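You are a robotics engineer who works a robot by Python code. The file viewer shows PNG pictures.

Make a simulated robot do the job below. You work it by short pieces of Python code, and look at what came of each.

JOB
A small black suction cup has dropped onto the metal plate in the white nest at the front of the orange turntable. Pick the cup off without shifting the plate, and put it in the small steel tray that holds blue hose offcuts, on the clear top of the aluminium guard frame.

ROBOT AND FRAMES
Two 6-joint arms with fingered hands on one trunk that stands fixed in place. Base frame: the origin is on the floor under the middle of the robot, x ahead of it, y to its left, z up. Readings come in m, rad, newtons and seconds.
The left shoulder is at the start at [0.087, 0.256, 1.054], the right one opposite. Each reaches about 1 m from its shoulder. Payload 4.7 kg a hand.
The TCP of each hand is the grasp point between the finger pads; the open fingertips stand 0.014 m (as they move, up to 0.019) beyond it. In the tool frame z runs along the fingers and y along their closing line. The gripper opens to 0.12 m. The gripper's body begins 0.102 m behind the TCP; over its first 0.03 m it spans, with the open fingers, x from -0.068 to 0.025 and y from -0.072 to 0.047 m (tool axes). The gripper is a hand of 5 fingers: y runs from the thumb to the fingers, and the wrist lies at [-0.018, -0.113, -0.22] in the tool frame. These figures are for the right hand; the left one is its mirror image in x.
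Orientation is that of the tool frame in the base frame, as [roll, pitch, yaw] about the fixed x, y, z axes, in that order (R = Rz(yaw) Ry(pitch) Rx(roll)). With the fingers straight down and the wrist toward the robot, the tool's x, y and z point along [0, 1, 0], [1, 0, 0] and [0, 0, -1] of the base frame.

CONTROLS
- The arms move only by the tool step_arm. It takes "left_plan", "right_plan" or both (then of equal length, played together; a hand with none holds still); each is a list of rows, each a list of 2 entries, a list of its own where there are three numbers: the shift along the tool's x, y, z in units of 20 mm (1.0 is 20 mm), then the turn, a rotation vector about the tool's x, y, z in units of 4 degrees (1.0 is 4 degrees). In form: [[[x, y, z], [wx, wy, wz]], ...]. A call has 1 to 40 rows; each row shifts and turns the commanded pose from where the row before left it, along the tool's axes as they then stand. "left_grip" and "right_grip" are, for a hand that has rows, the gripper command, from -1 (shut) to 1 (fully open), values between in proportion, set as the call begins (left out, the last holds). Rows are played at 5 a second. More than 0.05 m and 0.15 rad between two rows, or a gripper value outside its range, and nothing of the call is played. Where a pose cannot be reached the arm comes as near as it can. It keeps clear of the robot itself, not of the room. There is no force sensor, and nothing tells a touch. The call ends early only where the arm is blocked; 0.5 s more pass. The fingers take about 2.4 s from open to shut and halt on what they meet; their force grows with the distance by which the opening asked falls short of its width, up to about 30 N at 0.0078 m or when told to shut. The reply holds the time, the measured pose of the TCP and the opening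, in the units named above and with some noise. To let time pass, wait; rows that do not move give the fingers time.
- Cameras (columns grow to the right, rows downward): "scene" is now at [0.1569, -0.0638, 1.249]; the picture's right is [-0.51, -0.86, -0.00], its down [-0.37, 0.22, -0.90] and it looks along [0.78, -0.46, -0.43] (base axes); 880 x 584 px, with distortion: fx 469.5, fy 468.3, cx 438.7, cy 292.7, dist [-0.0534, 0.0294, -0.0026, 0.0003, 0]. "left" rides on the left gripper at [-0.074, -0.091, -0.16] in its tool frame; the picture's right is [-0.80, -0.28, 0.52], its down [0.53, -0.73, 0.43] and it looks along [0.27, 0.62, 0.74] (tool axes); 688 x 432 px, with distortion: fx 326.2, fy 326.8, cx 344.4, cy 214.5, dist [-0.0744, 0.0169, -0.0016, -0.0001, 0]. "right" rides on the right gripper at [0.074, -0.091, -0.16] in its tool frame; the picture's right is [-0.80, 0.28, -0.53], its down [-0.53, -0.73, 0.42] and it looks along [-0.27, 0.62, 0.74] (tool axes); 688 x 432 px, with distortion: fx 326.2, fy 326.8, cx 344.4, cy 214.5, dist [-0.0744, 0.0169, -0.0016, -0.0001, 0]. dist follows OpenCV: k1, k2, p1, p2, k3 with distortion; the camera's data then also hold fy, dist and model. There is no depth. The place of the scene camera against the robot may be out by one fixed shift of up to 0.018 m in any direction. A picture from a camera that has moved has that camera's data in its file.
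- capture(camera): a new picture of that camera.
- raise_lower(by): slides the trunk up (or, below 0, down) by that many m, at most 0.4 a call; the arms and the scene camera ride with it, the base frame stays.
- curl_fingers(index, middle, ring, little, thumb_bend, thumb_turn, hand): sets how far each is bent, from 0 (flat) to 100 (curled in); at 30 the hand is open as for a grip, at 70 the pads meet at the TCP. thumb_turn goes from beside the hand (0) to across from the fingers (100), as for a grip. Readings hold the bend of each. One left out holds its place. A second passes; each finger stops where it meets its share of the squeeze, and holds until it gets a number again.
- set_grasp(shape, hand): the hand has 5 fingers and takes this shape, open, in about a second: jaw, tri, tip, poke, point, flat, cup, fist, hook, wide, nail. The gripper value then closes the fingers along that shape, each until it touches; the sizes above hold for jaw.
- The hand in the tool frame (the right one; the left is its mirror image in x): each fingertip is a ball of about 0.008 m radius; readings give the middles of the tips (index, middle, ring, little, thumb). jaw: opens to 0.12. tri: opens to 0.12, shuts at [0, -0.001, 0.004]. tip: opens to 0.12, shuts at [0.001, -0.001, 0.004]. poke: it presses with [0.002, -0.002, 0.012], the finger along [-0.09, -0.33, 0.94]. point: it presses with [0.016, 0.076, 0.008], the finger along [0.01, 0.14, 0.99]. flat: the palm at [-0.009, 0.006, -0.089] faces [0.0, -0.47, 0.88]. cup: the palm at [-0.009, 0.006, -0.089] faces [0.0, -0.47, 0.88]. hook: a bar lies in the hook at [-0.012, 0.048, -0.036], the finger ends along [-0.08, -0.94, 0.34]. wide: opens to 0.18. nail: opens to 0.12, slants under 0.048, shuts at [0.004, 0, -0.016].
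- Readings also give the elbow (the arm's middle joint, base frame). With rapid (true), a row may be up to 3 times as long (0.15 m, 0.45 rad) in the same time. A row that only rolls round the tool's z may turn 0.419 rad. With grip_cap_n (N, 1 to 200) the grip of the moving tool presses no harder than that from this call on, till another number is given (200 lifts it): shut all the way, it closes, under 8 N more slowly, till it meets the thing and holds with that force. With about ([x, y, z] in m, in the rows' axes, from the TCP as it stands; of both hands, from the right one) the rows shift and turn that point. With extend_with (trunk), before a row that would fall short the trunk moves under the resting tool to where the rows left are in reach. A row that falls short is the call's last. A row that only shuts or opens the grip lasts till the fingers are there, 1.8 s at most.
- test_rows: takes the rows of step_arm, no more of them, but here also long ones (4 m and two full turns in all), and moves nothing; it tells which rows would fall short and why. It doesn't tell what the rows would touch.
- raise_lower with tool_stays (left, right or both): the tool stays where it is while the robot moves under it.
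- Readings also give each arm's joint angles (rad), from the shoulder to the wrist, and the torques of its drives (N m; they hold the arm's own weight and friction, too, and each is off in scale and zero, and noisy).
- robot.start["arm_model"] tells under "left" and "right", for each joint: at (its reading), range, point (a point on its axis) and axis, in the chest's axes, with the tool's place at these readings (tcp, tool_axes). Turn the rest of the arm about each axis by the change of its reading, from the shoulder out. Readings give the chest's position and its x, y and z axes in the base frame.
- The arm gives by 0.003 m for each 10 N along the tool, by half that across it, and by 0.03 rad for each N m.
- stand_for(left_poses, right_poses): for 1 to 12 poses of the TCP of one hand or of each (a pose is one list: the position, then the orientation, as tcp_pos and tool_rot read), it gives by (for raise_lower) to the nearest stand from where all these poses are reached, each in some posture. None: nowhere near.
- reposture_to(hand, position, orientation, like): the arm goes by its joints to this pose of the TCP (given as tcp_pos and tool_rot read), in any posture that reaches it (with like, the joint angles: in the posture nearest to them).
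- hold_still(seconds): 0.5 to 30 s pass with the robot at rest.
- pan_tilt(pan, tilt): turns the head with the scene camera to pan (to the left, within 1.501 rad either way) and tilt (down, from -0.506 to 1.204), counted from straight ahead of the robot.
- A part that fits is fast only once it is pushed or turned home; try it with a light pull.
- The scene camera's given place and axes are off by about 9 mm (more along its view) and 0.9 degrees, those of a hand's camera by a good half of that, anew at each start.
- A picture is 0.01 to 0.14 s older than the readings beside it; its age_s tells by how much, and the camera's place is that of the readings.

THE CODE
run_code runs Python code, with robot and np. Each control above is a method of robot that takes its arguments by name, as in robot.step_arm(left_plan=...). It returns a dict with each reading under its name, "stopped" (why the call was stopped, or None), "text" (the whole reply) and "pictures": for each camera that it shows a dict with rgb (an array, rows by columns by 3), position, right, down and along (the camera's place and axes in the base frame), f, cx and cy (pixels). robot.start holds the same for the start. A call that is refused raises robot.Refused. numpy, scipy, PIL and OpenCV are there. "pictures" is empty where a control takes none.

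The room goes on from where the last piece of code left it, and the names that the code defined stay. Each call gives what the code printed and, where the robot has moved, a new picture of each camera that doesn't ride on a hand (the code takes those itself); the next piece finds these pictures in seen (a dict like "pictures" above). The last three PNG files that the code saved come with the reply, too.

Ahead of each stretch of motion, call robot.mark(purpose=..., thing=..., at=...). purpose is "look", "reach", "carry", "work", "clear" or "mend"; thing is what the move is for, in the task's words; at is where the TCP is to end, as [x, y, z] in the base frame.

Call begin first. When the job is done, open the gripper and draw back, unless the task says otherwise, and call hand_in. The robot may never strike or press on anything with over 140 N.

Request:
begin()

```text
The code runs in /workdir/runs/start0.
clock: 0.0
left_tcp_pos: [0.7053, -0.0502, 1.3155]
left_tool_rot: [-3.139, -0.001, 1.571]
left_width: 0.1196
left_shape: jaw
left_bend: [30.0, 30.0, 30.0, 30.0, 30.0, 97.0]
left_fingertips: [[-0.0066, 0.0682, 0.004], [0.0131, 0.0678, 0.0052], [0.0327, 0.0698, -0.0004], [0.0509, 0.0676, -0.0222], [-0.0003, -0.0678, 0.0029]]
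left_joint angles: [2.238, 0.124, 0.0, 0.374, 0.246, -1.888, 0.445]
left_joint torques: [38.09, 9.61, 1.11, 6.12, -0.5, 1.36, -0.24]
left_elbow: [0.3956, 0.1007, 1.306]
right_tcp_pos: [0.287, -0.427, 1.2121]
right_tool_rot: [-3.14, -0.001, 1.57]
right_width: 0.1195
right_shape: jaw
right_bend: [30.0, 30.0, 30.0, 30.0, 30.0, 97.0]
right_fingertips: [[0.0058, 0.0686, 0.0042], [-0.0126, 0.0681, 0.0051], [-0.0326, 0.0688, 0.0003], [-0.052, 0.0668, -0.0217], [0.0004, -0.0697, 0.0027]]
right_joint angles: [1.124, 2.115, 0.0, 2.079, 2.213, -1.731, 0.744]
right_joint torques: [2.51, 7.88, -0.9, -5.84, -0.86, 0.78, 0.07]
right_elbow: [0.0125, -0.6364, 1.2252]
trunk travel left (down, up): [-0.496, 0.444]
chest position: [0.0023, -0.0026, 1.0196]
chest axes: [[1.0, 0.0002, -0.003], [-0.0002, 1.0, 0.0025], [0.003, -0.0025, 1.0]]
head pan, tilt: [-0.532, 0.445]
at 0 s; pictures: scene
```

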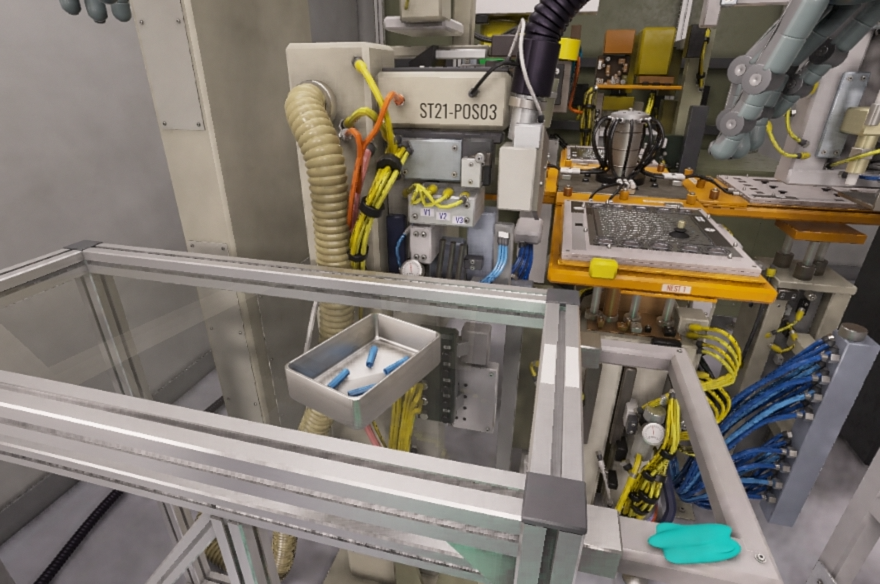

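```python
from PIL import Image
import cv2, json
s=robot.start
print(s.keys())
print(s['arm_model'])
p=s['pictures']['scene']
print({k:v for k,v in p.items() if k!='rgb'})
def crop(p,box,sc,name):
    im=Image.fromarray(p['rgb'].astype('uint8')).crop(box)
    im=im.resize((int(im.width*sc),int(im.height*sc)),Image.BICUBIC); im.save(name)
crop(p,(530,150,880,320),3.5,'a.png')
crop(p,(260,290,480,450),4,'b.png')
r=robot.capture(camera='right'); pr=r['pictures']['right']
print({k:v for k,v in pr.items() if k!='rgb'})
Image.fromarray(pr['rgb']).save('c.png')
```

```text
dict_keys(['stopped', 'text', 'clock', 'left_tcp_pos', 'left_tool_rot', 'left_width', 'left_shape', 'left_bend', 'left_fingertips', 'left_joint angles', 'left_joint torques', 'left_elbow', 'right_tcp_pos', 'right_tool_rot', 'right_width', 'right_shape', 'right_bend', 'right_fingertips', 'right_joint angles', 'right_joint torques', 'right_elbow', 'trunk travel left (down, up)', 'chest position', 'chest axes', 'head pan, tilt', 'pictures', 'arm_model'])
{'left': {'at': [2.23699, 0.12444, 0.0, 0.37315, 0.24696, -1.88845, 0.44506], 'range': [[-1.15192, 2.96706], [-0.40143, 2.56563], [0.0, 0.0], [0.03491, 2.51327], [-2.86234, 2.86234], [-2.00713, 2.00713], [-3.00197, 3.00197]], 'point': [[0.067, 0.1938, 0.0001], [0.0844, 0.2588, 0.0345], [0.1834, 0.2145, 0.1027], [0.3942, 0.1039, 0.2862], [0.4735, 0.0644, 0.3502], [0.5829, -0.0255, 0.5208], [0.6162, -0.0256, 0.4771]], 'axis': [[0.0009, -0.9561, -0.2931], [-0.6202, -0.2305, 0.7498], [0.0, 0.0, 0.0], [-0.1361, -0.9098, -0.3922], [-0.4934, 0.4055, -0.7695], [-0.342, -0.9039, -0.2571], [-0.6056, 0.0028, 0.7957]], 'slides': [False, False, False, False, False, False, False], 'tcp': [0.6974, -0.0441, 0.3011], 'tool_axes': [[-0.0006, 1.0, -0.004], [1.0, 0.0006, 0.0048],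 [0.0048, -0.004, -1.0]]}, 'right': {'at': [1.12469, 2.11447, 0.0, 2.07921, 2.21255, -1.73119, 0.74368], 'range': [[-1.15192, 2.96706], [-0.40143, 2.56563], [0.0, 0.0], [0.03491, 2.51327], [-2.86234, 2.86234], [-2.00713, 2.00713], [-3.00197, 3.00197]], 'point': [[0.067, -0.1887, 0.001], [0.0871, -0.2605, 0.0134], [0.059, -0.3752, 0.063], [0.0075, -0.6341, 0.2069], [0.0583, -0.5852, 0.2904], [0.165, -0.4365, 0.4155], [0.1983, -0.4367, 0.3718]], 'axis': [[-0.0009, -0.9546, 0.2979], [-0.4289, -0.2687, -0.8625], [0.0, 0.0, 0.0], [-0.8764, 0.3551, 0.3252], [0.4812, 0.6706, 0.5646], [0.5388, -0.7343, 0.413], [0.6058, -0.0031, -0.7956]], 'slides': [False, False, False, False, False, False, False], 'tcp': [0.2795, -0.4195, 0.1957], 'tool_axes': [[-0.0002, 1.0, -0.004], [1.0, 0.0002, 0.005], [0.005, -0.004, -1.0]]}}
{'position': array([ 0.1569, -0.0638,  1.249 ]), 'right': array([-5.071e-01, -8.619e-01, -6.000e-04]), 'down': array([-0.3735,  0.2204, -0.9011]), 'along': array([ 0.7768, -0.4567, -0.4336]), 'f': 469.5, 'cx': 438.7, 'cy': 292.7, 'fy': 468.3, 'dist': array([-0.0534,  0.0294, -0.0026,  0.0003,  0.    ]), 'model': 'radial', 'age_s': 0.043}
{'position': array([ 0.1958, -0.3527,  1.3707]), 'right': array([ 0.2806, -0.8043,  0.5237]), 'down': array([-0.7328, -0.532 , -0.4243]), 'along': array([ 0.6198, -0.2648, -0.7387]), 'f': 326.2, 'cx': 344.4, 'cy': 214.5, 'fy': 326.8, 'dist': array([-0.0744,  0.0169, -0.0016, -0.0001,  0.    ]), 'model': 'radial', 'age_s': 0.026}
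at 0 s; pictures: a.png, b.png, c.png
```

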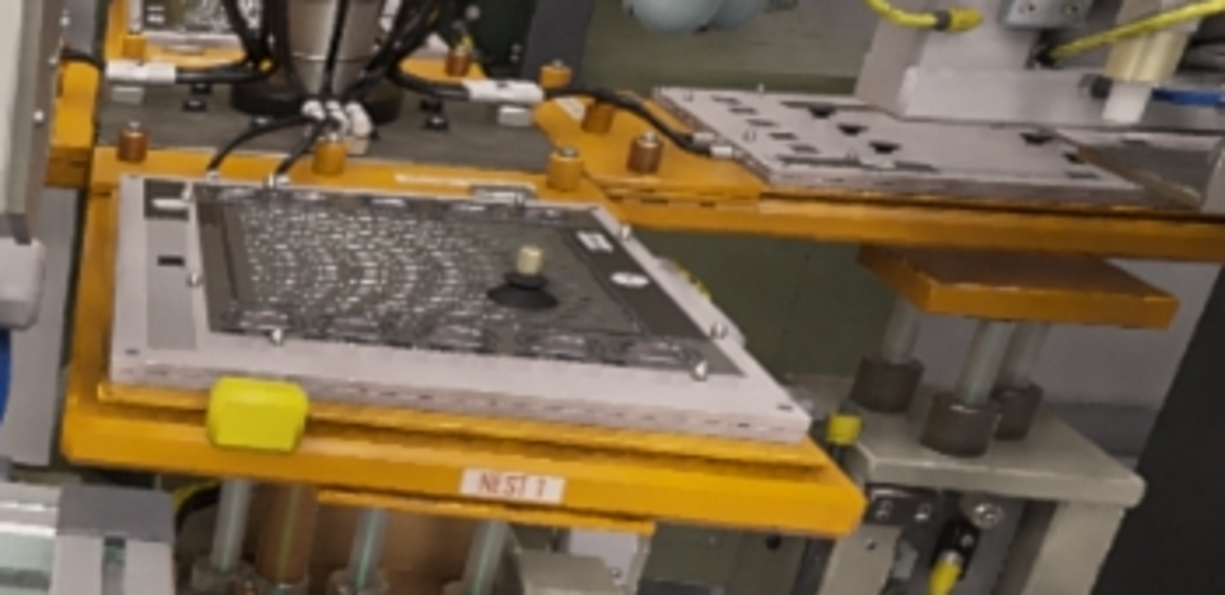

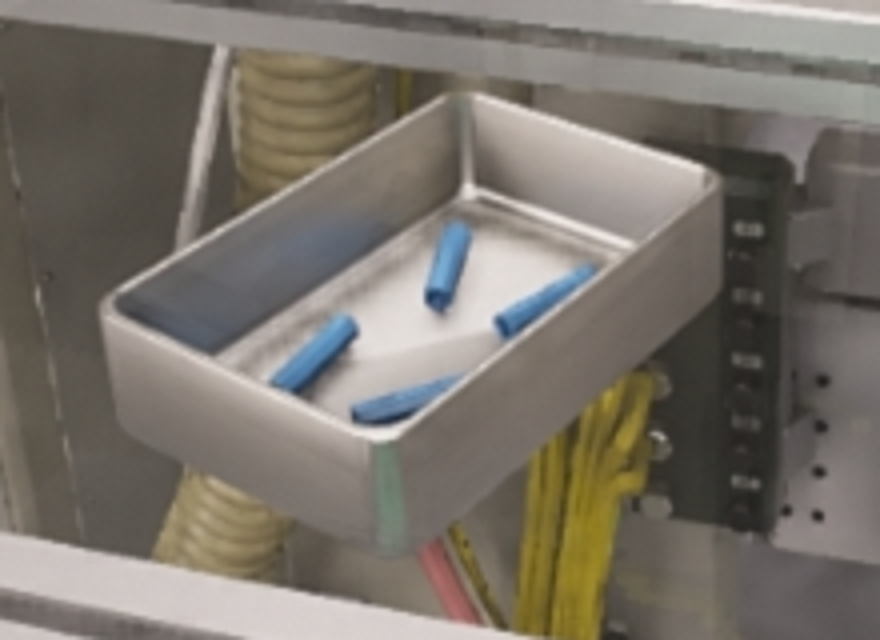

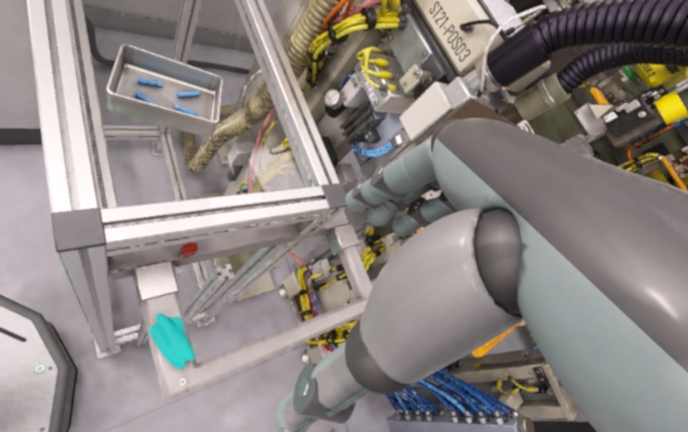

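```python
r=robot.capture(camera='left'); pl=r['pictures']['left']
print({k:v for k,v in pl.items() if k!='rgb'})
crop(pl,(0,0,688,432),2,'a.png')
crop(pr,(0,0,688,432),2,'b.png')
crop(p,(640,195,730,255),12,'c.png')
```

```text
{'position': array([ 0.6147, -0.1237,  1.476 ]), 'right': array([-0.2774, -0.8043, -0.5254]), 'down': array([-0.7347,  0.53  , -0.4234]), 'along': array([ 0.619 ,  0.2686, -0.738 ]), 'f': 326.2, 'cx': 344.4, 'cy': 214.5, 'fy': 326.8, 'dist': array([-0.0744,  0.0169, -0.0016, -0.0001,  0.    ]), 'model': 'radial', 'age_s': 0.013}
at 0 s; pictures: a.png, b.png, c.png
```

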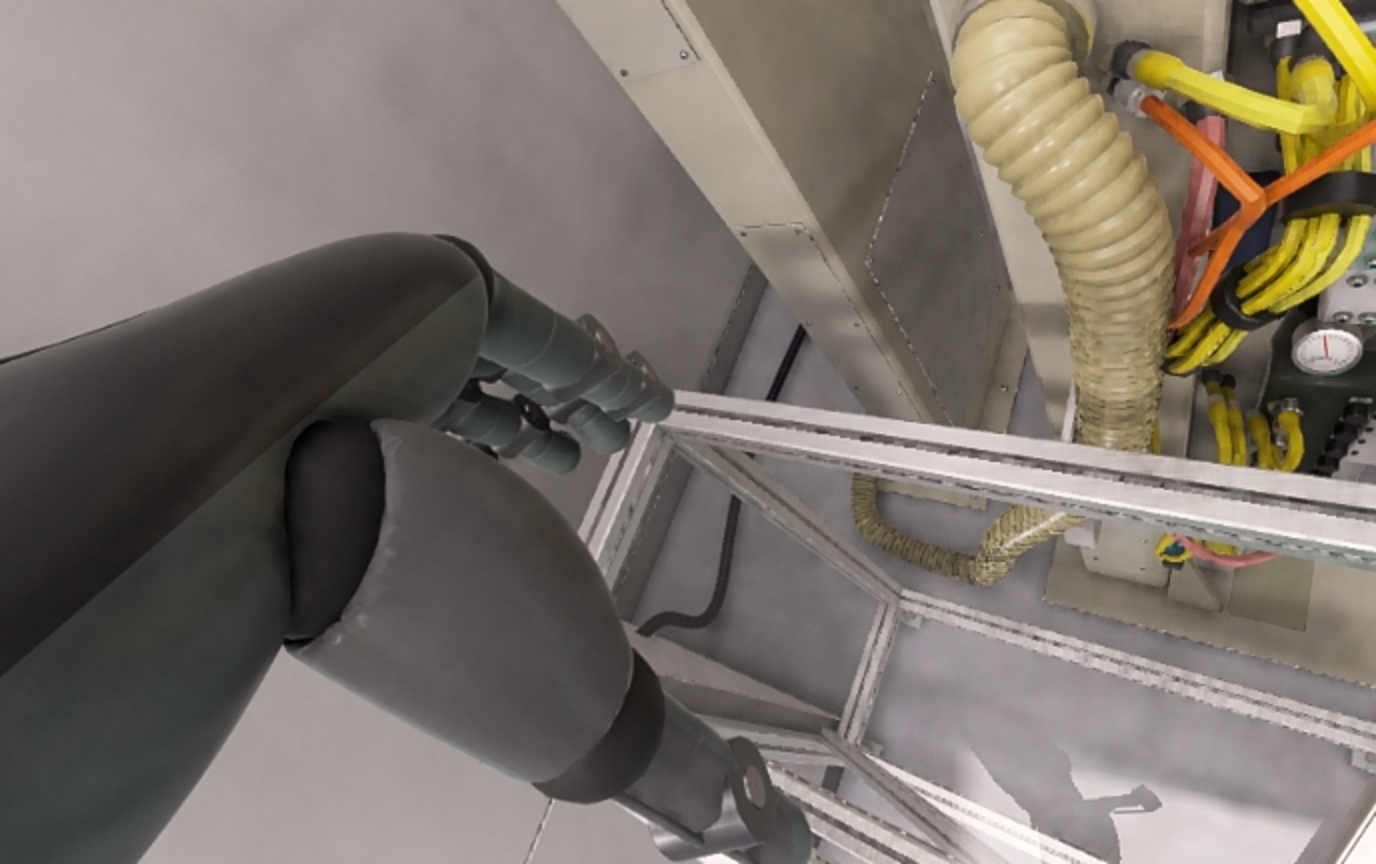

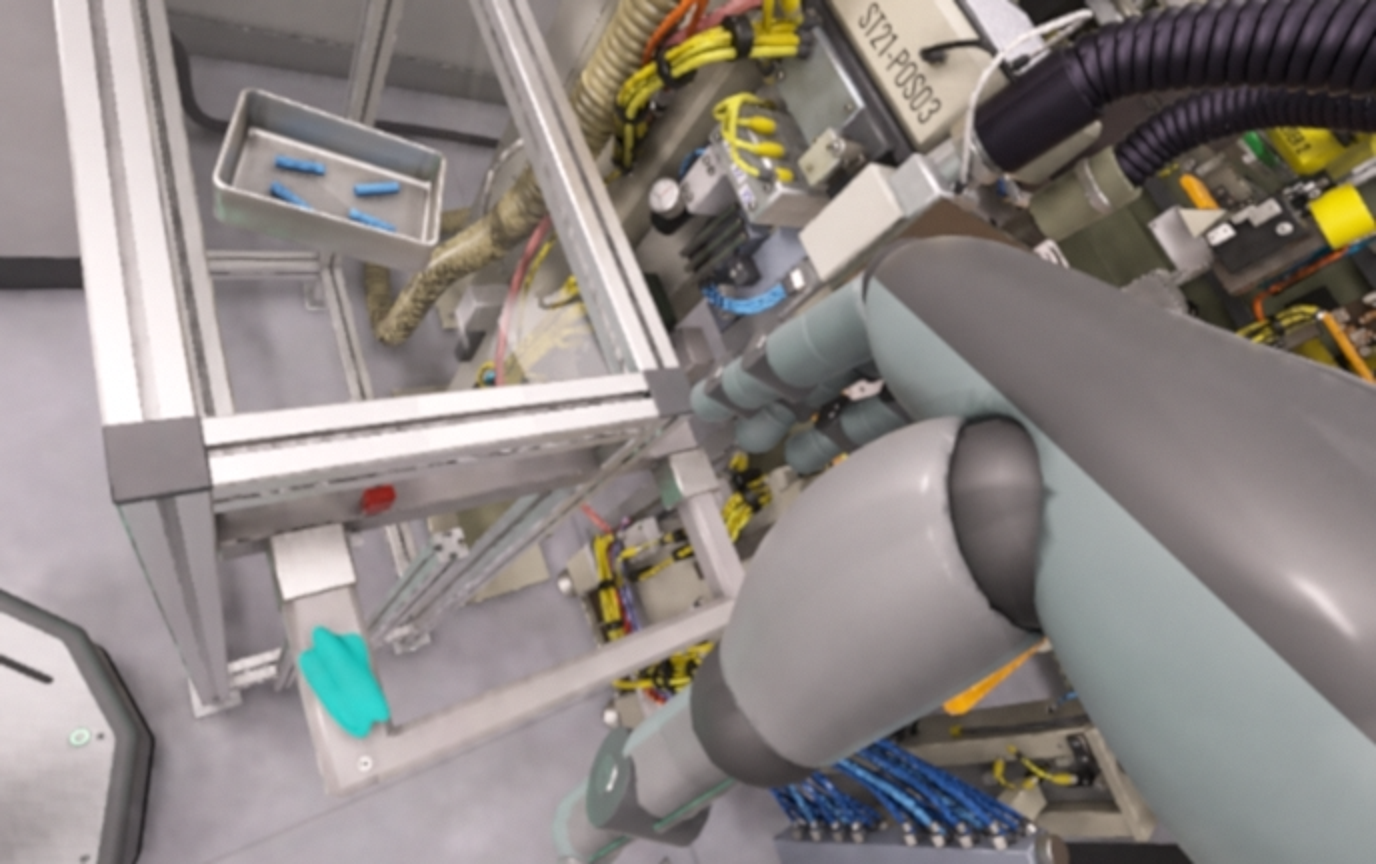

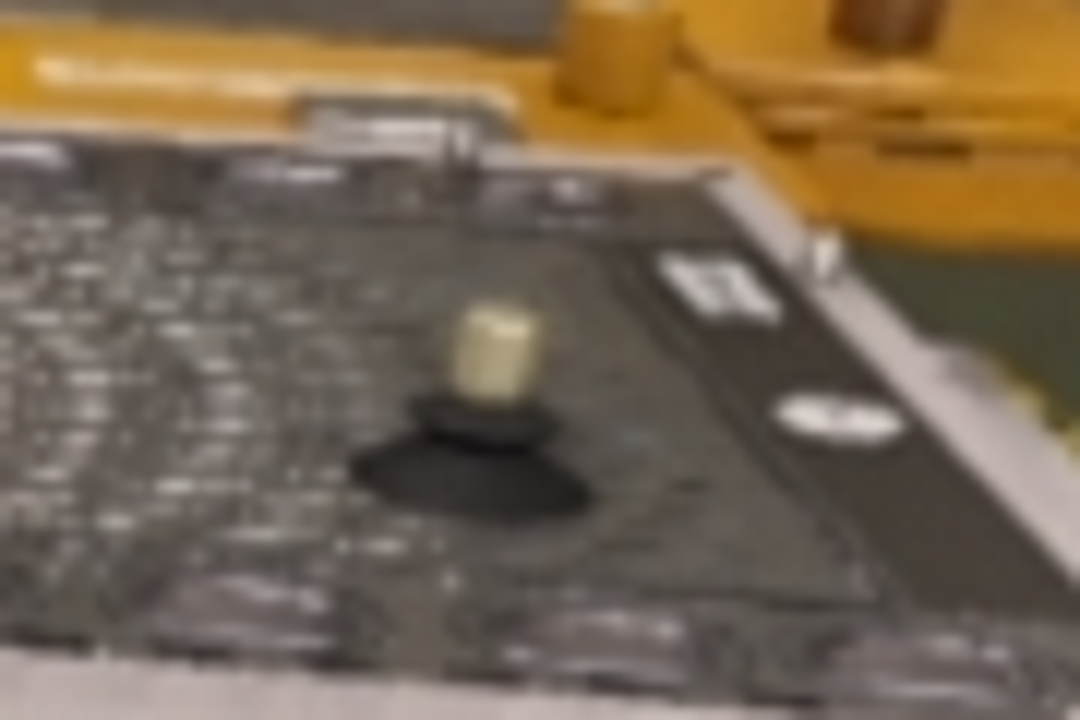

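```python
def ray(p,u,v):
    K=np.array([[p['f'],0,p['cx']],[0,p['fy'],p['cy']],[0,0,1]])
    n=cv2.undistortPoints(np.array([[[u,v]]],float),K,np.array(p['dist'],float))[0,0]
    d=n[0]*np.array(p['right'])+n[1]*np.array(p['down'])+np.array(p['along'])
    return np.array(p['position']),d/np.linalg.norm(d)
def tri(*obs):
    A=np.zeros((3,3));b=np.zeros(3);rs=[]
    for p,u,v in obs:
        o,d=ray(p,u,v);M=np.eye(3)-np.outer(d,d);A+=M;b+=M@o;rs.append((o,M))
    X=np.linalg.solve(A,b)
    return X.round(4),[round(float(np.linalg.norm(M@(X-o))),4) for o,M in rs]
def proj(p,X):
    X=np.array(X,float)-np.array(p['position'])
    c=np.array([X@p['right'],X@p['down'],X@p['along']])
    K=np.array([[p['f'],0,p['cx']],[0,p['fy'],p['cy']],[0,0,1]])
    return cv2.projectPoints(c[None],np.zeros(3),np.zeros(3),K,np.array(p['dist'],float))[0][0,0]
def onz(p,u,v,z):
    o,d=ray(p,u,v);return (o+d*(z-o[2])/d[2]).round(4)
ps=p
for n,a,b in [('tray nl',(285.7,367),(247,90)),('tray fl',(375,313),(445,155)),('tray fr',(440.5,335),(437,245)),('tray nr',(356.2,400.5),(214,183)),
  ('cap near',(555,500),(155,457)),('cap far',(563,296),(668,390)),('orange',(775,292),(950,706)),('screw',(760,558),(365,763)),('gauge',(411,268),(664,194)),
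  ('blue1',(372,356),(377,188)),('blue2',(338,378.5),(300,165))]:
    print(n,tri((ps,*a),(pr,b[0]/2,b[1]/2)))
crop(pr,(420,280,600,400),6,'a.png')
for z in [0.95,1.0,1.02,1.05]: print(z,onz(ps,679.5,234.5,z))
```

```text
tray nl (array([ 0.5178, -0.1183,  1.0181]), [0.0046, 0.0046])
tray fl (array([ 0.5783, -0.2286,  1.0141]), [0.0049, 0.0049])
tray fr (array([ 0.5036, -0.2667,  1.0126]), [0.0041, 0.0041])
tray nr (array([ 0.4424, -0.1542,  1.019 ]), [0.0042, 0.0042])
cap near (array([ 0.2993, -0.2316,  1.0037]), [0.0015, 0.0015])
cap far (array([ 0.5296, -0.4598,  0.995 ]), [0.0024, 0.0024])
orange (array([ 0.4582, -0.8723,  0.9258]), [0.0011, 0.0011])
screw (array([ 0.2294, -0.4033,  0.8999]), [0.001, 0.001])
gauge (array([ 0.7903, -0.3819,  0.9561]), [0.003, 0.003])
blue1 (array([ 0.5355, -0.2053,  0.9906]), [0.0045, 0.0045])
blue2 (array([ 0.5123, -0.1618,  0.9929]), [0.004, 0.004])
0.95 [ 0.6784 -0.9308  0.95  ]
1.0 [ 0.5912 -0.7858  1.    ]
1.02 [ 0.5563 -0.7278  1.02  ]
1.05 [ 0.504  -0.6408  1.05  ]
at 0 s; pictures: a.png
```

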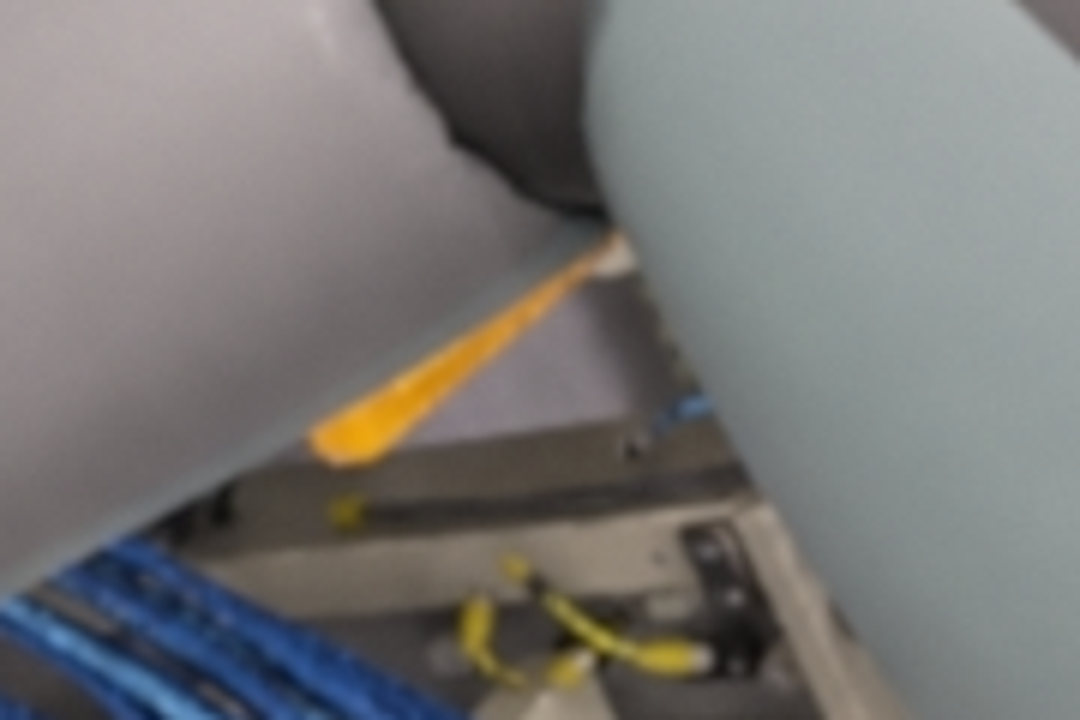

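```python
robot.mark(purpose='look',thing='suction cup on the plate in the nest',at=[0.287,-0.427,1.212])
r=robot.pan_tilt(pan=-0.9,tilt=0.25)
print(r['text'])
ps2=r['pictures']['scene'] if r['pictures'] else robot.capture(camera='scene')['pictures']['scene']
print({k:v for k,v in ps2.items() if k!='rgb'})
crop(ps2,(0,0,880,584),1.7,'a.png')
```

```text
clock: 1.2
left_tcp_pos: [0.705, -0.0507, 1.3154]
left_tool_rot: [-3.139, -0.001, 1.571]
left_width: 0.1196
left_shape: jaw
left_bend: [30.0, 30.0, 30.0, 30.0, 30.0, 97.0]
left_fingertips: [[-0.0066, 0.0682, 0.004], [0.0131, 0.0678, 0.0052], [0.0327, 0.0698, -0.0004], [0.0509, 0.0676, -0.0222], [-0.0003, -0.0678, 0.0029]]
left_joint angles: [2.239, 0.124, 0.0, 0.368, 0.246, -1.887, 0.445]
left_joint torques: [37.37, 8.35, 1.24, 4.99, -0.42, 1.15, -0.01]
left_elbow: [0.3981, 0.0999, 1.3043]
right_tcp_pos: [0.2867, -0.4268, 1.2117]
right_tool_rot: [-3.14, -0.001, 1.57]
right_width: 0.1195
right_shape: jaw
right_bend: [30.0, 30.0, 30.0, 30.0, 30.0, 97.0]
right_fingertips: [[0.0058, 0.0686, 0.0042], [-0.0126, 0.0681, 0.0051], [-0.0326, 0.0688, 0.0003], [-0.052, 0.0668, -0.0217], [0.0004, -0.0697, 0.0027]]
right_joint angles: [1.127, 2.112, 0.0, 2.08, 2.213, -1.733, 0.747]
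right_joint torques: [2.42, 7.45, -0.61, -6.02, -0.85, 0.77, 0.11]
right_elbow: [0.0101, -0.637, 1.2248]
trunk travel left (down, up): [-0.496, 0.444]
chest position: [0.0023, -0.0026, 1.0196]
chest axes: [[1.0, 0.0, -0.0029], [0.0, 1.0, 0.0025], [0.0029, -0.0025, 1.0]]
head pan, tilt: [-0.899, 0.248]
{'position': array([ 0.1304, -0.0996,  1.273 ]), 'right': array([-7.827e-01, -6.224e-01,  7.000e-04]), 'down': array([-0.1559,  0.1949, -0.9684]), 'along': array([ 0.6026, -0.7581, -0.2495]), 'f': 469.5, 'cx': 438.7, 'cy': 292.7, 'fy': 468.3, 'dist': array([-0.0534,  0.0294, -0.0026,  0.0003,  0.    ]), 'model': 'radial', 'age_s': 0.023}
at 1 s; pictures: scene, a.png
```

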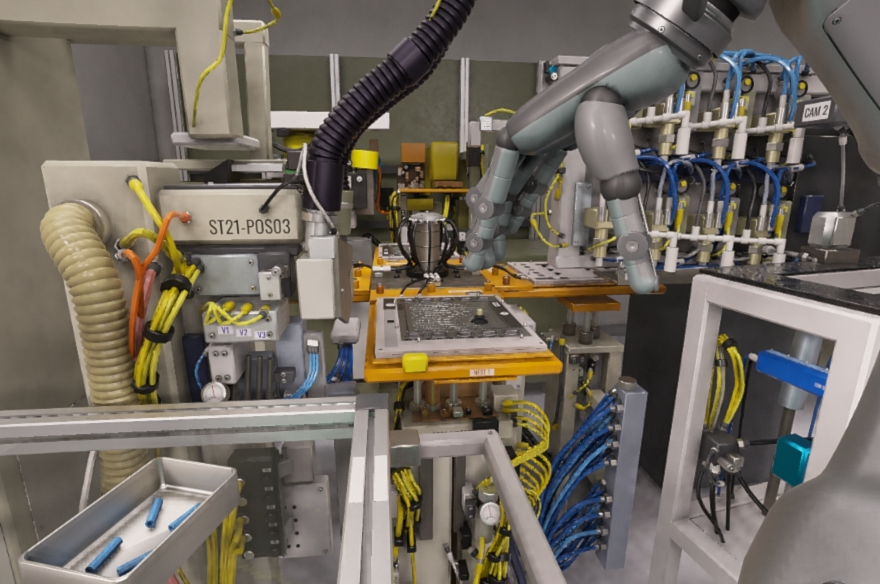

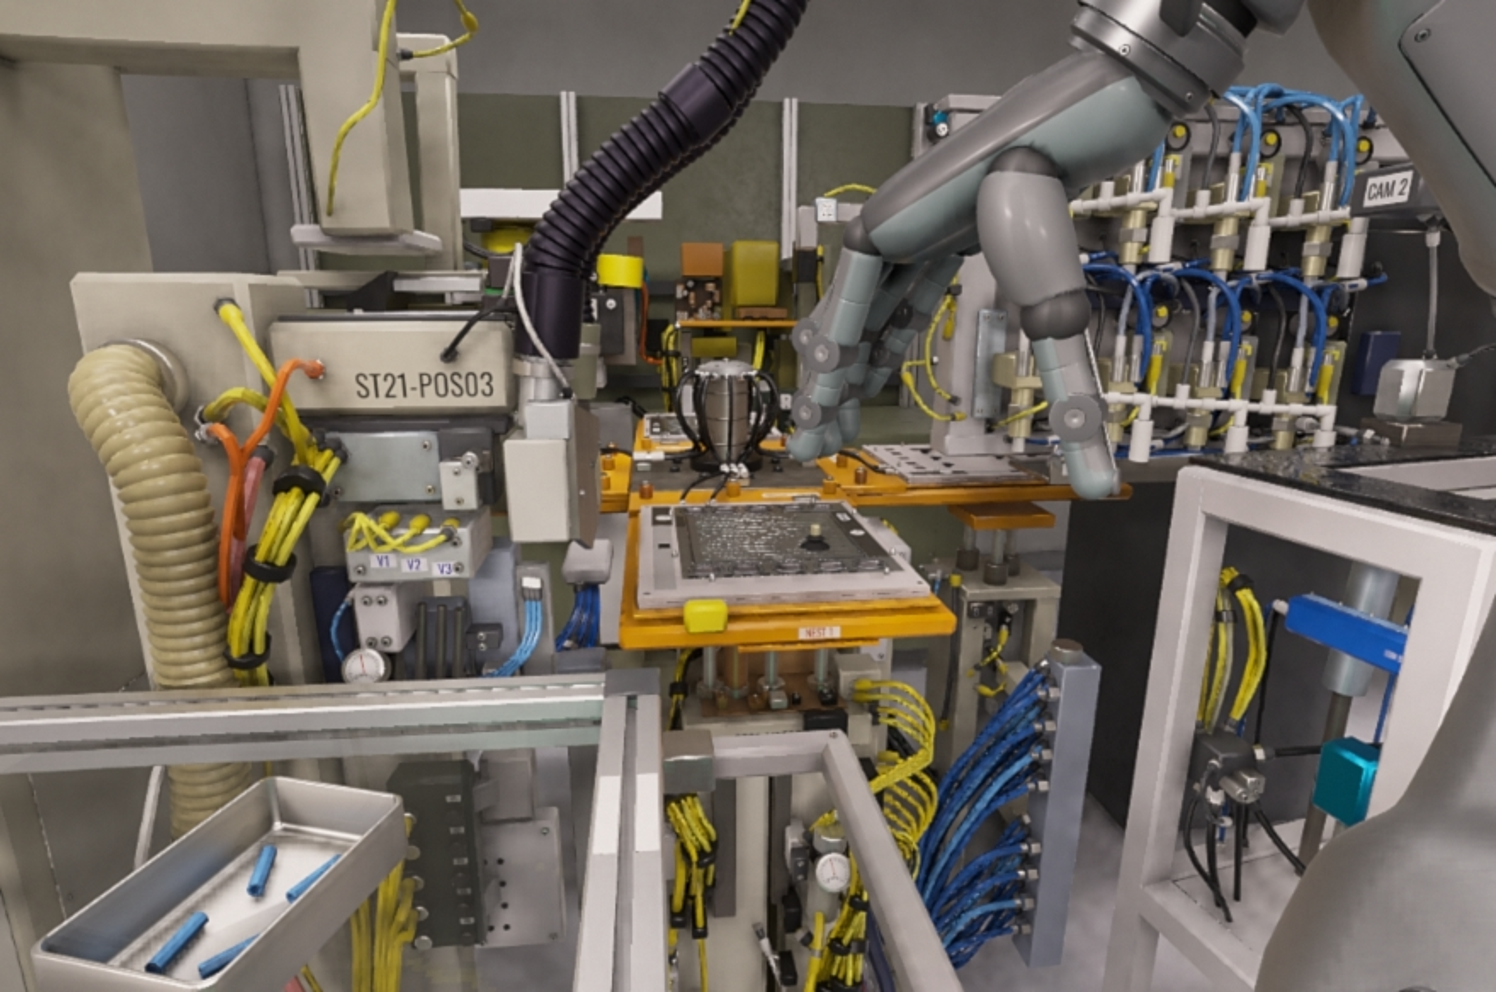

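```python
crop(ps2,(350,270,580,400),6,'a.png')
crop(ps2,(455,295,505,335),20,'b.png')
k=1.7
for n,a,b in [('hose base',(552/k,355/k),(985/2,150/2)),('hose cuff top',(555/k,272/k),(1075/2,85/2)),('box top front L',(505/k,440/k),(870/2,163/2)),('box bot front L',(512/k,540/k),(797/2,232/2)),('gland',(449/k,355/k),(928/2,52/2)),('orange',(952/k,617/k),(944/2,706/2))]:
    print(n,tri((ps2,*a),(pr,*b)))
print(tri((ps2,479.5,319.5),(ps,679.5,234.5)))
```

```text
hose base (array([ 0.7062, -0.5477,  1.2217]), [0.0021, 0.0021])
hose cuff top (array([ 0.7009, -0.5522,  1.292 ]), [0.0015, 0.0015])
box top front L (array([ 0.7095, -0.494 ,  1.1541]), [0.0036, 0.0036])
box bot front L (array([ 0.7081, -0.4919,  1.0654]), [0.0041, 0.0041])
gland (array([ 0.7585, -0.4774,  1.2263]), [0.005, 0.005])
orange (array([ 0.4449, -0.8457,  0.9415]), [0.0004, 0.0004])
(array([ 0.7343, -1.0217,  0.9203]), [0.002, 0.002])
at 1 s; pictures: a.png, b.png
```

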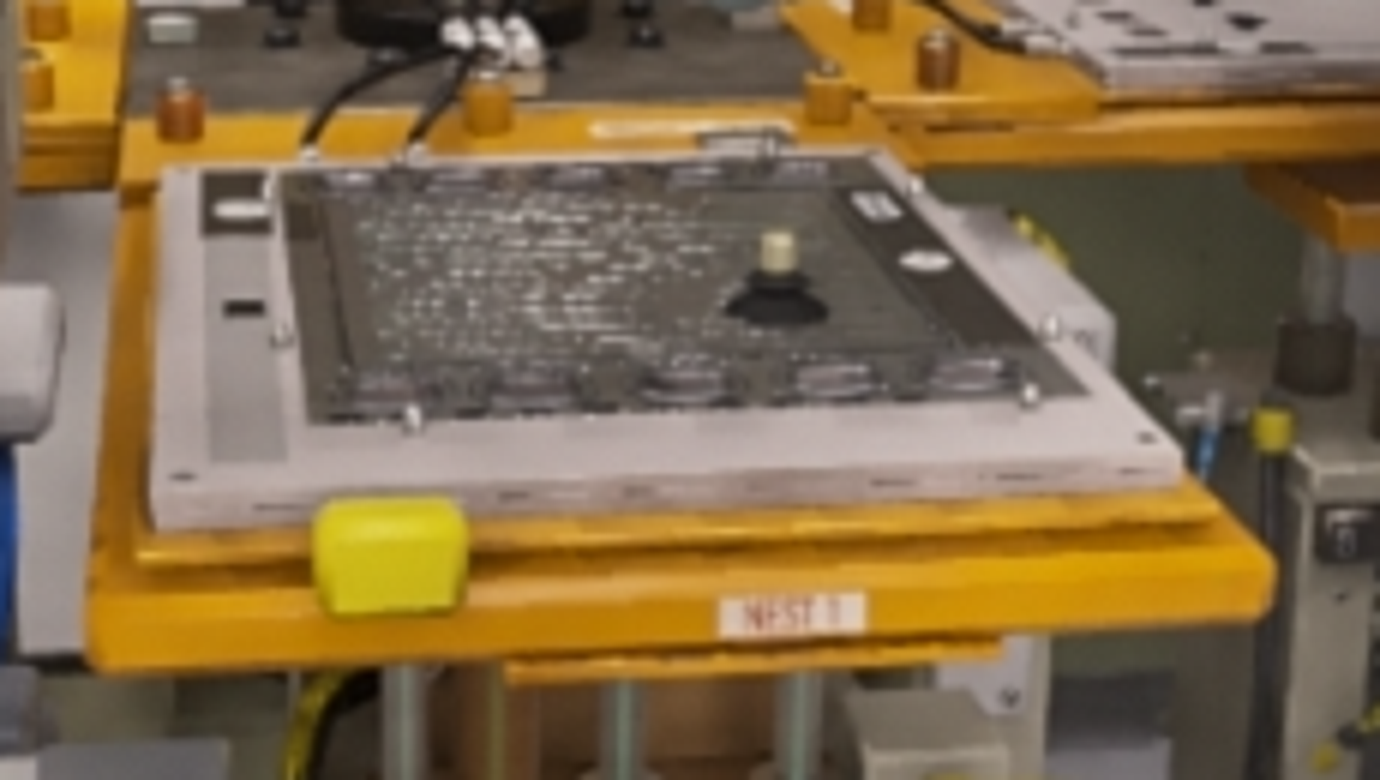

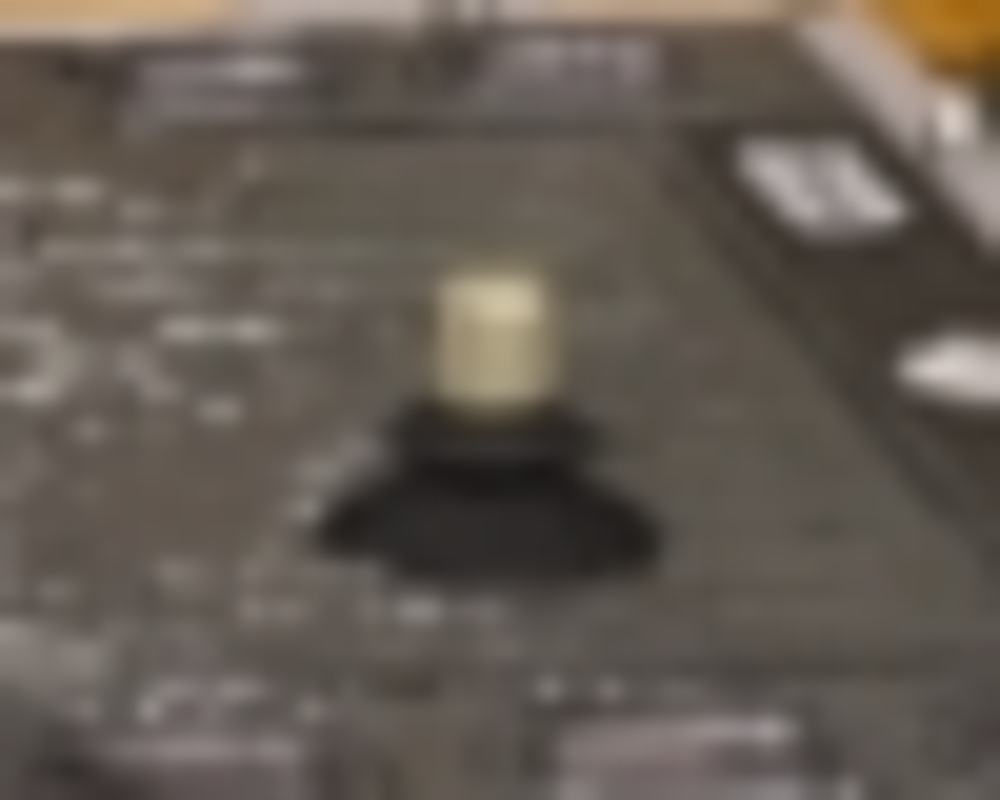

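```python
from scipy.spatial.transform import Rotation as Rot, Slerp
for z in [1.0,1.05,1.1,1.15]:
    print(z,onz(ps2,697,273,z),onz(ps2,879,317,z),onz(ps2,879,262,z))
crop(ps,(780,400,880,584),5,'a.png'); crop(ps2,(620,420,780,584),5,'b.png')
def Rm(rpy): return Rot.from_euler('xyz',rpy).as_matrix()
def Rdown(head_deg,tilt_deg=0):
    R=Rot.from_euler('z',head_deg,degrees=True).as_matrix()@np.array([[0,1,0],[1,0,0],[0,0,-1.]])
    return R@Rot.from_euler('x',-tilt_deg,degrees=True).as_matrix()
def rows_from(poses,P0,R0):
    rows=[];P=np.array(P0,float);R=R0
    for Pn,Rn in poses:
        d=R.T@(np.array(Pn)-P)/0.02; w=Rot.from_matrix(R.T@Rn).as_rotvec()/np.radians(4)
        rows.append([d.tolist(),w.tolist()]);P=np.array(Pn,float);R=Rn
    return rows
def line(P0,R0,P1,R1,n,ease=True):
    sl=Slerp([0,1],Rot.from_matrix([R0,R1]));out=[]
    for i in range(1,n+1):
        t=i/n
        if ease: t=0.5*t+0.5*(t*t*(3-2*t))
        out.append((np.array(P0)+(np.array(P1)-np.array(P0))*t,sl(t).as_matrix()))
    return out
P0=np.array(r['right_tcp_pos']);R0=Rm(r['right_tool_rot'])
for h in [-30,-45,-60]:
    path=line(P0,R0,[0.58,-0.81,1.10],Rdown(h),16)+line([0.58,-0.81,1.10],Rdown(h),[0.64,-0.88,0.99],Rdown(h),6)
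    t=robot.test_rows(right_plan=rows_from(path,P0,R0)); print(h,t['text'])
    print(robot.stand_for(right_poses=[[0.64,-0.88,0.99,*Rot.from_matrix(Rdown(h)).as_euler('xyz')],[0.51,-0.19,1.01,*Rot.from_matrix(Rdown(h)).as_euler('xyz')]])['text'])
```

```text
1.0 [ 0.3565 -1.5563  1.    ] [-0.012  -1.3127  1.    ] [-0.0729 -2.1054  1.    ]
1.05 [ 0.3151 -1.2895  1.05  ] [ 0.0141 -1.0905  1.05  ] [-0.0356 -1.738   1.05  ]
1.1 [ 0.2737 -1.0227  1.1   ] [ 0.0402 -0.8684  1.1   ] [ 0.0016 -1.3707  1.1   ]
1.15 [ 0.2323 -0.7559  1.15  ] [ 0.0662 -0.6462  1.15  ] [ 0.0388 -1.0033  1.15  ]
-30 right hand would fall short: row 2, 3, 4, 5, 6, 7, 8, 9 (row 2: the arm can't take that pose from this posture; short by 0.023 m and 0.017 rad; another posture of the arm reaches the last pose; with extend_with the robot looks for a place from which the rows are in reach)
right fingertips at the last pose, as now bent (base frame): [[0.702, -0.905, 0.988], [0.692, -0.922, 0.987], [0.683, -0.94, 0.992], [0.673, -0.954, 1.014], [0.58, -0.842, 0.989]]
by: None
-45 right hand would fall short: row 2, 3, 4, 5, 6, 7, 8 (row 2: the arm can't take that pose from this posture; short by 0.02 m and 0.035 rad; another posture of the arm reaches the last pose; with extend_with the robot looks for a place from which the rows are in reach)
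right fingertips at the last pose, as now bent (base frame): [[0.693, -0.92, 0.988], [0.679, -0.934, 0.987], [0.665, -0.949, 0.992], [0.651, -0.96, 1.014], [0.591, -0.828, 0.989]]
by: None
-60 right hand would fall short: row 2, 3, 4, 5, 6, 20, 21, 22 (row 2: the arm can't take that pose from this posture; short by 0.019 m and 0.035 rad; another posture of the arm reaches the last pose; with extend_with the robot looks for a place from which the rows are in reach)
right fingertips at the last pose, as now bent (base frame): [[0.68, -0.932, 0.988], [0.662, -0.942, 0.987], [0.646, -0.953, 0.992], [0.629, -0.96, 1.014], [0.605, -0.817, 0.989]]
by: None
at 1 s; pictures: scene, a.png, b.png
```

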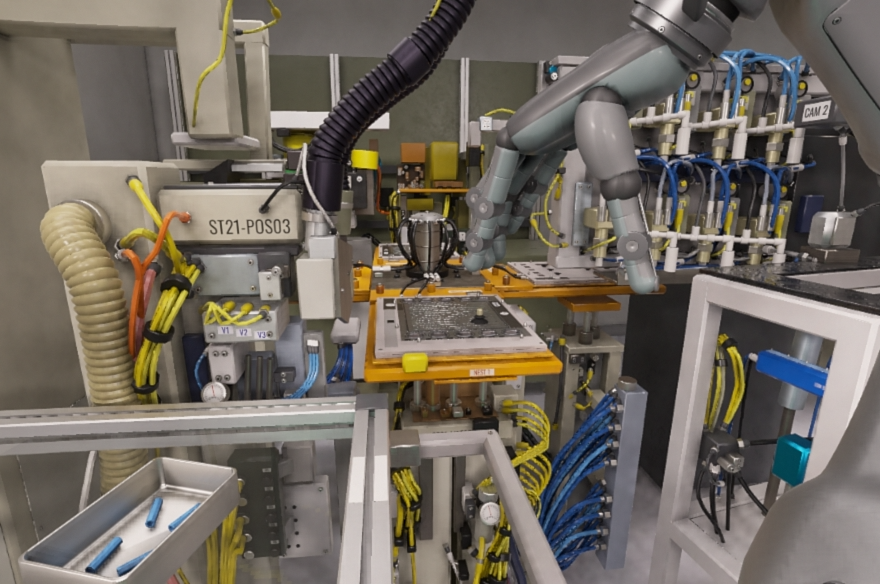

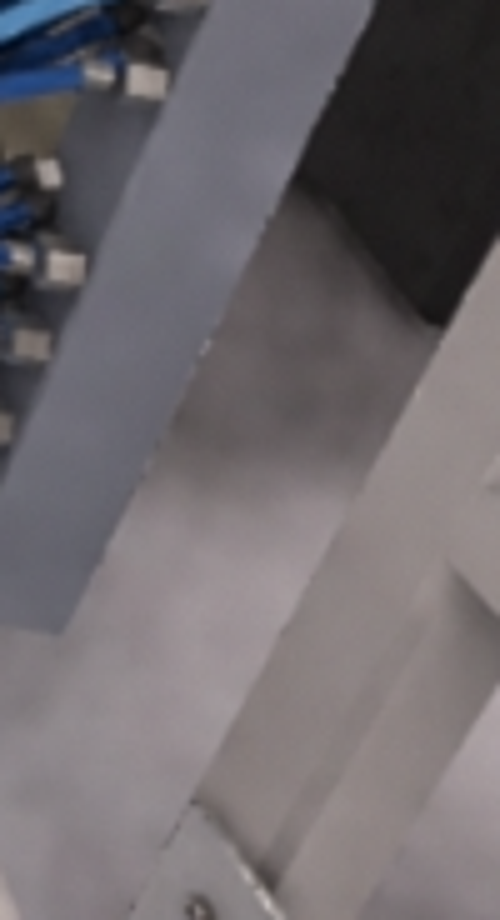

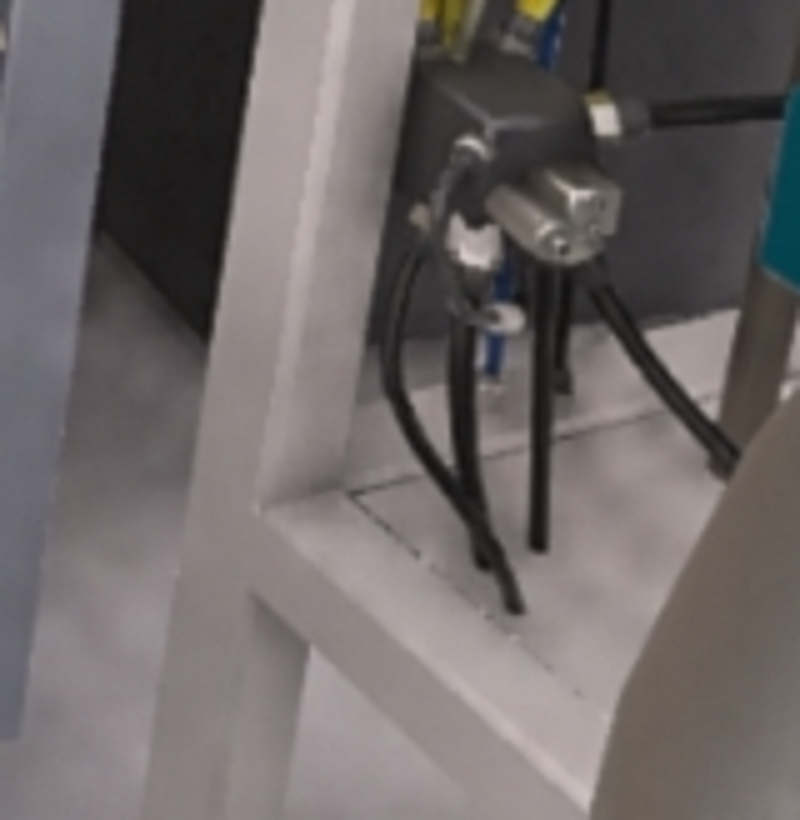

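```python
print(tri((ps,870,512),(ps2,670,538)))
from scipy.optimize import least_squares
am=robot.start['arm_model']['right']
CH=np.array(robot.start['chest position']);CA=np.array(robot.start['chest axes']).T
def fk(q,dz=0,am=am):
    R=np.eye(3);t=np.zeros(3);pts=[]
    for i in range(7):
        a=np.array(am['axis'][i]);p_=np.array(am['point'][i])
        pts.append(R@p_+t)
        if np.linalg.norm(a)<0.5: continue
        Ri=Rot.from_rotvec(a/np.linalg.norm(a)*(q[i]-am['at'][i])).as_matrix()
        t=t+R@(p_-Ri@p_);R=R@Ri
    P=R@np.array(am['tcp'])+t;Rt=R@np.array(am['tool_axes']).T
    o=CH+[0,0,dz]
    return CA@P+o,CA@Rt,[CA@x+o for x in pts]
q0=np.array(r['right_joint angles'])
print(fk(q0))
idx=[0,1,3,4,5,6];lo=np.array(am['range'])[idx,0];hi=np.array(am['range'])[idx,1]
def ik(P,R,q,dz=0):
    def f(x):
        qq=np.zeros(7);qq[idx]=x;p_,R_,_=fk(qq,dz)
        return np.r_[p_-P,0.3*Rot.from_matrix(R.T@R_).as_rotvec()]
    s=least_squares(f,np.clip(np.array(q)[idx],lo+1e-4,hi-1e-4),bounds=(lo,hi));qq=np.zeros(7);qq[idx]=s.x
    return qq,np.linalg.norm(s.fun)
def simp(path,q,dz=0,every=1):
    for i,(P,R) in enumerate(path):
        q,e=ik(P,R,q,dz)
        if i%every==0 or i==len(path)-1: print(i+1,P.round(3),q[idx].round(2),round(e,4),'elbow',fk(q,dz)[2][3].round(3))
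    return q
h=-45
path=line(P0,R0,[0.58,-0.81,1.10],Rdown(h),16)+line([0.58,-0.81,1.10],Rdown(h),[0.64,-0.88,0.99],Rdown(h),6)
q=simp(path,q0)
```

```text
(array([ 0.2717, -1.1935,  0.403 ]), [0.0008, 0.0008])
(array([ 0.28229866, -0.42219099,  1.21319853]), array([[-3.49354337e-04,  1.00001564e+00,  1.64046687e-03],
       [ 1.00001110e+00,  3.21670384e-04,  1.12051189e-04],
       [ 1.11889803e-04,  1.64079547e-03, -1.00002677e+00]]), [array([ 0.06934074, -0.1912891 ,  1.01992725]), array([ 0.08951444, -0.26310232,  1.03213192]), array([ 0.061833  , -0.37806259,  1.08136424]), array([ 0.01132441, -0.63762774,  1.22441703]), array([ 0.06210933, -0.58880093,  1.30796961]), array([ 0.16853956, -0.44011092,  1.43331188]), array([ 0.2016928 , -0.44012645,  1.38949951])])
1 [ 0.298 -0.441  1.208] [ 1.24  1.92  2.07  2.11 -1.92  0.85] 0.0022 elbow [ 0.081 -0.659  1.196]
2 [ 0.311 -0.459  1.202] [ 1.19  1.92  2.04  2.05 -1.92  0.83] 0.0083 elbow [ 0.082 -0.659  1.196]
3 [ 0.328 -0.48   1.196] [ 1.12  1.92  2.    1.99 -1.92  0.8 ] 0.0145 elbow [ 0.084 -0.659  1.195]
4 [ 0.346 -0.505  1.189] [ 1.05  1.92  1.96  1.92 -1.9   0.76] 0.0198 elbow [ 0.086 -0.659  1.194]
5 [ 0.367 -0.531  1.181] [ 0.97  1.92  1.9   1.85 -1.88  0.72] 0.0234 elbow [ 0.088 -0.66   1.193]
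6 [ 0.388 -0.559  1.173] [ 0.88  1.92  1.84  1.78 -1.84  0.68] 0.0246 elbow [ 0.09  -0.66   1.191]
7 [ 0.411 -0.589  1.165] [ 0.8   1.92  1.77  1.71 -1.79  0.65] 0.023 elbow [ 0.092 -0.661  1.189]
8 [ 0.433 -0.618  1.156] [ 0.72  1.92  1.71  1.66 -1.73  0.62] 0.0184 elbow [ 0.094 -0.661  1.188]
9 [ 0.456 -0.648  1.147] [ 0.64  1.92  1.64  1.61 -1.66  0.61] 0.0109 elbow [ 0.095 -0.662  1.186]
10 [ 0.479 -0.678  1.139] [ 0.56  1.92  1.58  1.58 -1.58  0.6 ] 0.0009 elbow [ 0.097 -0.662  1.184]
11 [ 0.5   -0.706  1.13 ] [ 0.79  1.7   1.51  1.3  -1.81  0.55] 0.0 elbow [ 0.161 -0.675  1.122]
12 [ 0.52  -0.732  1.123] [ 0.88  1.59  1.41  1.13 -1.87  0.49] 0.0 elbow [ 0.198 -0.672  1.101]
13 [ 0.539 -0.756  1.116] [ 0.94  1.51  1.32  0.99 -1.89  0.43] 0.0 elbow [ 0.227 -0.664  1.089]
14 [ 0.555 -0.778  1.109] [ 1.01  1.45  1.22  0.86 -1.88  0.37] 0.0 elbow [ 0.251 -0.656  1.083]
15 [ 0.569 -0.796  1.104] [ 1.06  1.41  1.13  0.76 -1.86  0.32] 0.0 elbow [ 0.271 -0.648  1.081]
16 [ 0.58 -0.81  1.1 ] [ 1.11  1.37  1.05  0.67 -1.83  0.28] 0.0 elbow [ 0.286 -0.64   1.083]
17 [ 0.587 -0.818  1.087] [ 1.09  1.36  1.02  0.67 -1.8   0.27] 0.0 elbow [ 0.289 -0.639  1.078]
18 [ 0.598 -0.831  1.067] [ 1.08  1.34  0.96  0.66 -1.74  0.25] 0.0 elbow [ 0.293 -0.638  1.071]
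19 [ 0.61  -0.845  1.045] [ 1.08  1.32  0.89  0.63 -1.67  0.22] 0.0 elbow [ 0.301 -0.634  1.065]
20 [ 0.622 -0.859  1.023] [ 1.09  1.29  0.8   0.6  -1.6   0.18] 0.0 elbow [ 0.31  -0.629  1.062]
21 [ 0.633 -0.872  1.003] [ 1.11  1.27  0.71  0.57 -1.53  0.14] 0.0 elbow [ 0.321 -0.622  1.062]
22 [ 0.64 -0.88  0.99] [ 1.14  1.25  0.63  0.55 -1.47  0.1 ] 0.0 elbow [ 0.329 -0.617  1.064]
at 1 s; pictures: none, as the robot has not moved
```

```python
rng=np.random.default_rng(0)
def allik(P,R,dz,n=12):
    sols=[]
    for i in range(n):
        q=np.zeros(7);q[idx]=rng.uniform(lo,hi)
        q,e=ik(np.array(P),R,q,dz)
        if e<1e-3 and not any(np.abs(q-s_).max()<0.05 for s_ in sols): sols.append(q)
    return sols
for name,P,hs in [('cup',[0.63,-0.86,0.99],[-60,-30,0]),('tray',[0.51,-0.19,1.01],[-60,-30,0,30])]:
  for dz in [0,0.15,0.3]:
    for h in hs:
        ss=allik(P,Rdown(h),dz,8)
        print(name,dz,h,[ (s_[idx].round(2).tolist(),fk(s_,dz)[2][3].round(2).tolist()) for s_ in ss])
```

```text
cup 0 -60 [([1.04, 1.24, 0.85, 0.44, -1.63, 0.45], [0.32, -0.62, 1.04])]
cup 0 -30 [([1.04, 1.3, 0.73, 0.8, -1.5, -0.08], [0.3, -0.63, 1.05])]
cup 0 0 []
cup 0.15 -60 [([0.7, 1.2, 1.0, 0.57, -1.46, 0.63], [0.28, -0.64, 1.1])]
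cup 0.15 -30 [([0.66, 1.27, 0.9, 0.97, -1.28, 0.05], [0.26, -0.65, 1.11])]
cup 0.15 0 [([0.92, 1.24, 0.43, 1.18, -1.34, -0.8], [0.31, -0.63, 1.16])]
cup 0.3 -60 [([0.55, 1.07, 0.93, -2.63, 1.23, -2.46], [0.27, -0.62, 1.18]), ([0.55, 1.07, 0.93, 0.51, -1.23, 0.69], [0.27, -0.62, 1.18])]
cup 0.3 -30 [([0.52, 1.13, 0.83, 0.95, -1.04, 0.01], [0.25, -0.64, 1.19])]
cup 0.3 0 []
tray 0 -60 []
tray 0 -30 []
tray 0 0 []
tray 0 30 []
tray 0.15 -60 []
tray 0.15 -30 []
tray 0.15 0 []
tray 0.15 30 []
tray 0.3 -60 []
tray 0.3 -30 []
tray 0.3 0 []
tray 0.3 30 []
at 1 s; pictures: none, as the robot has not moved
```

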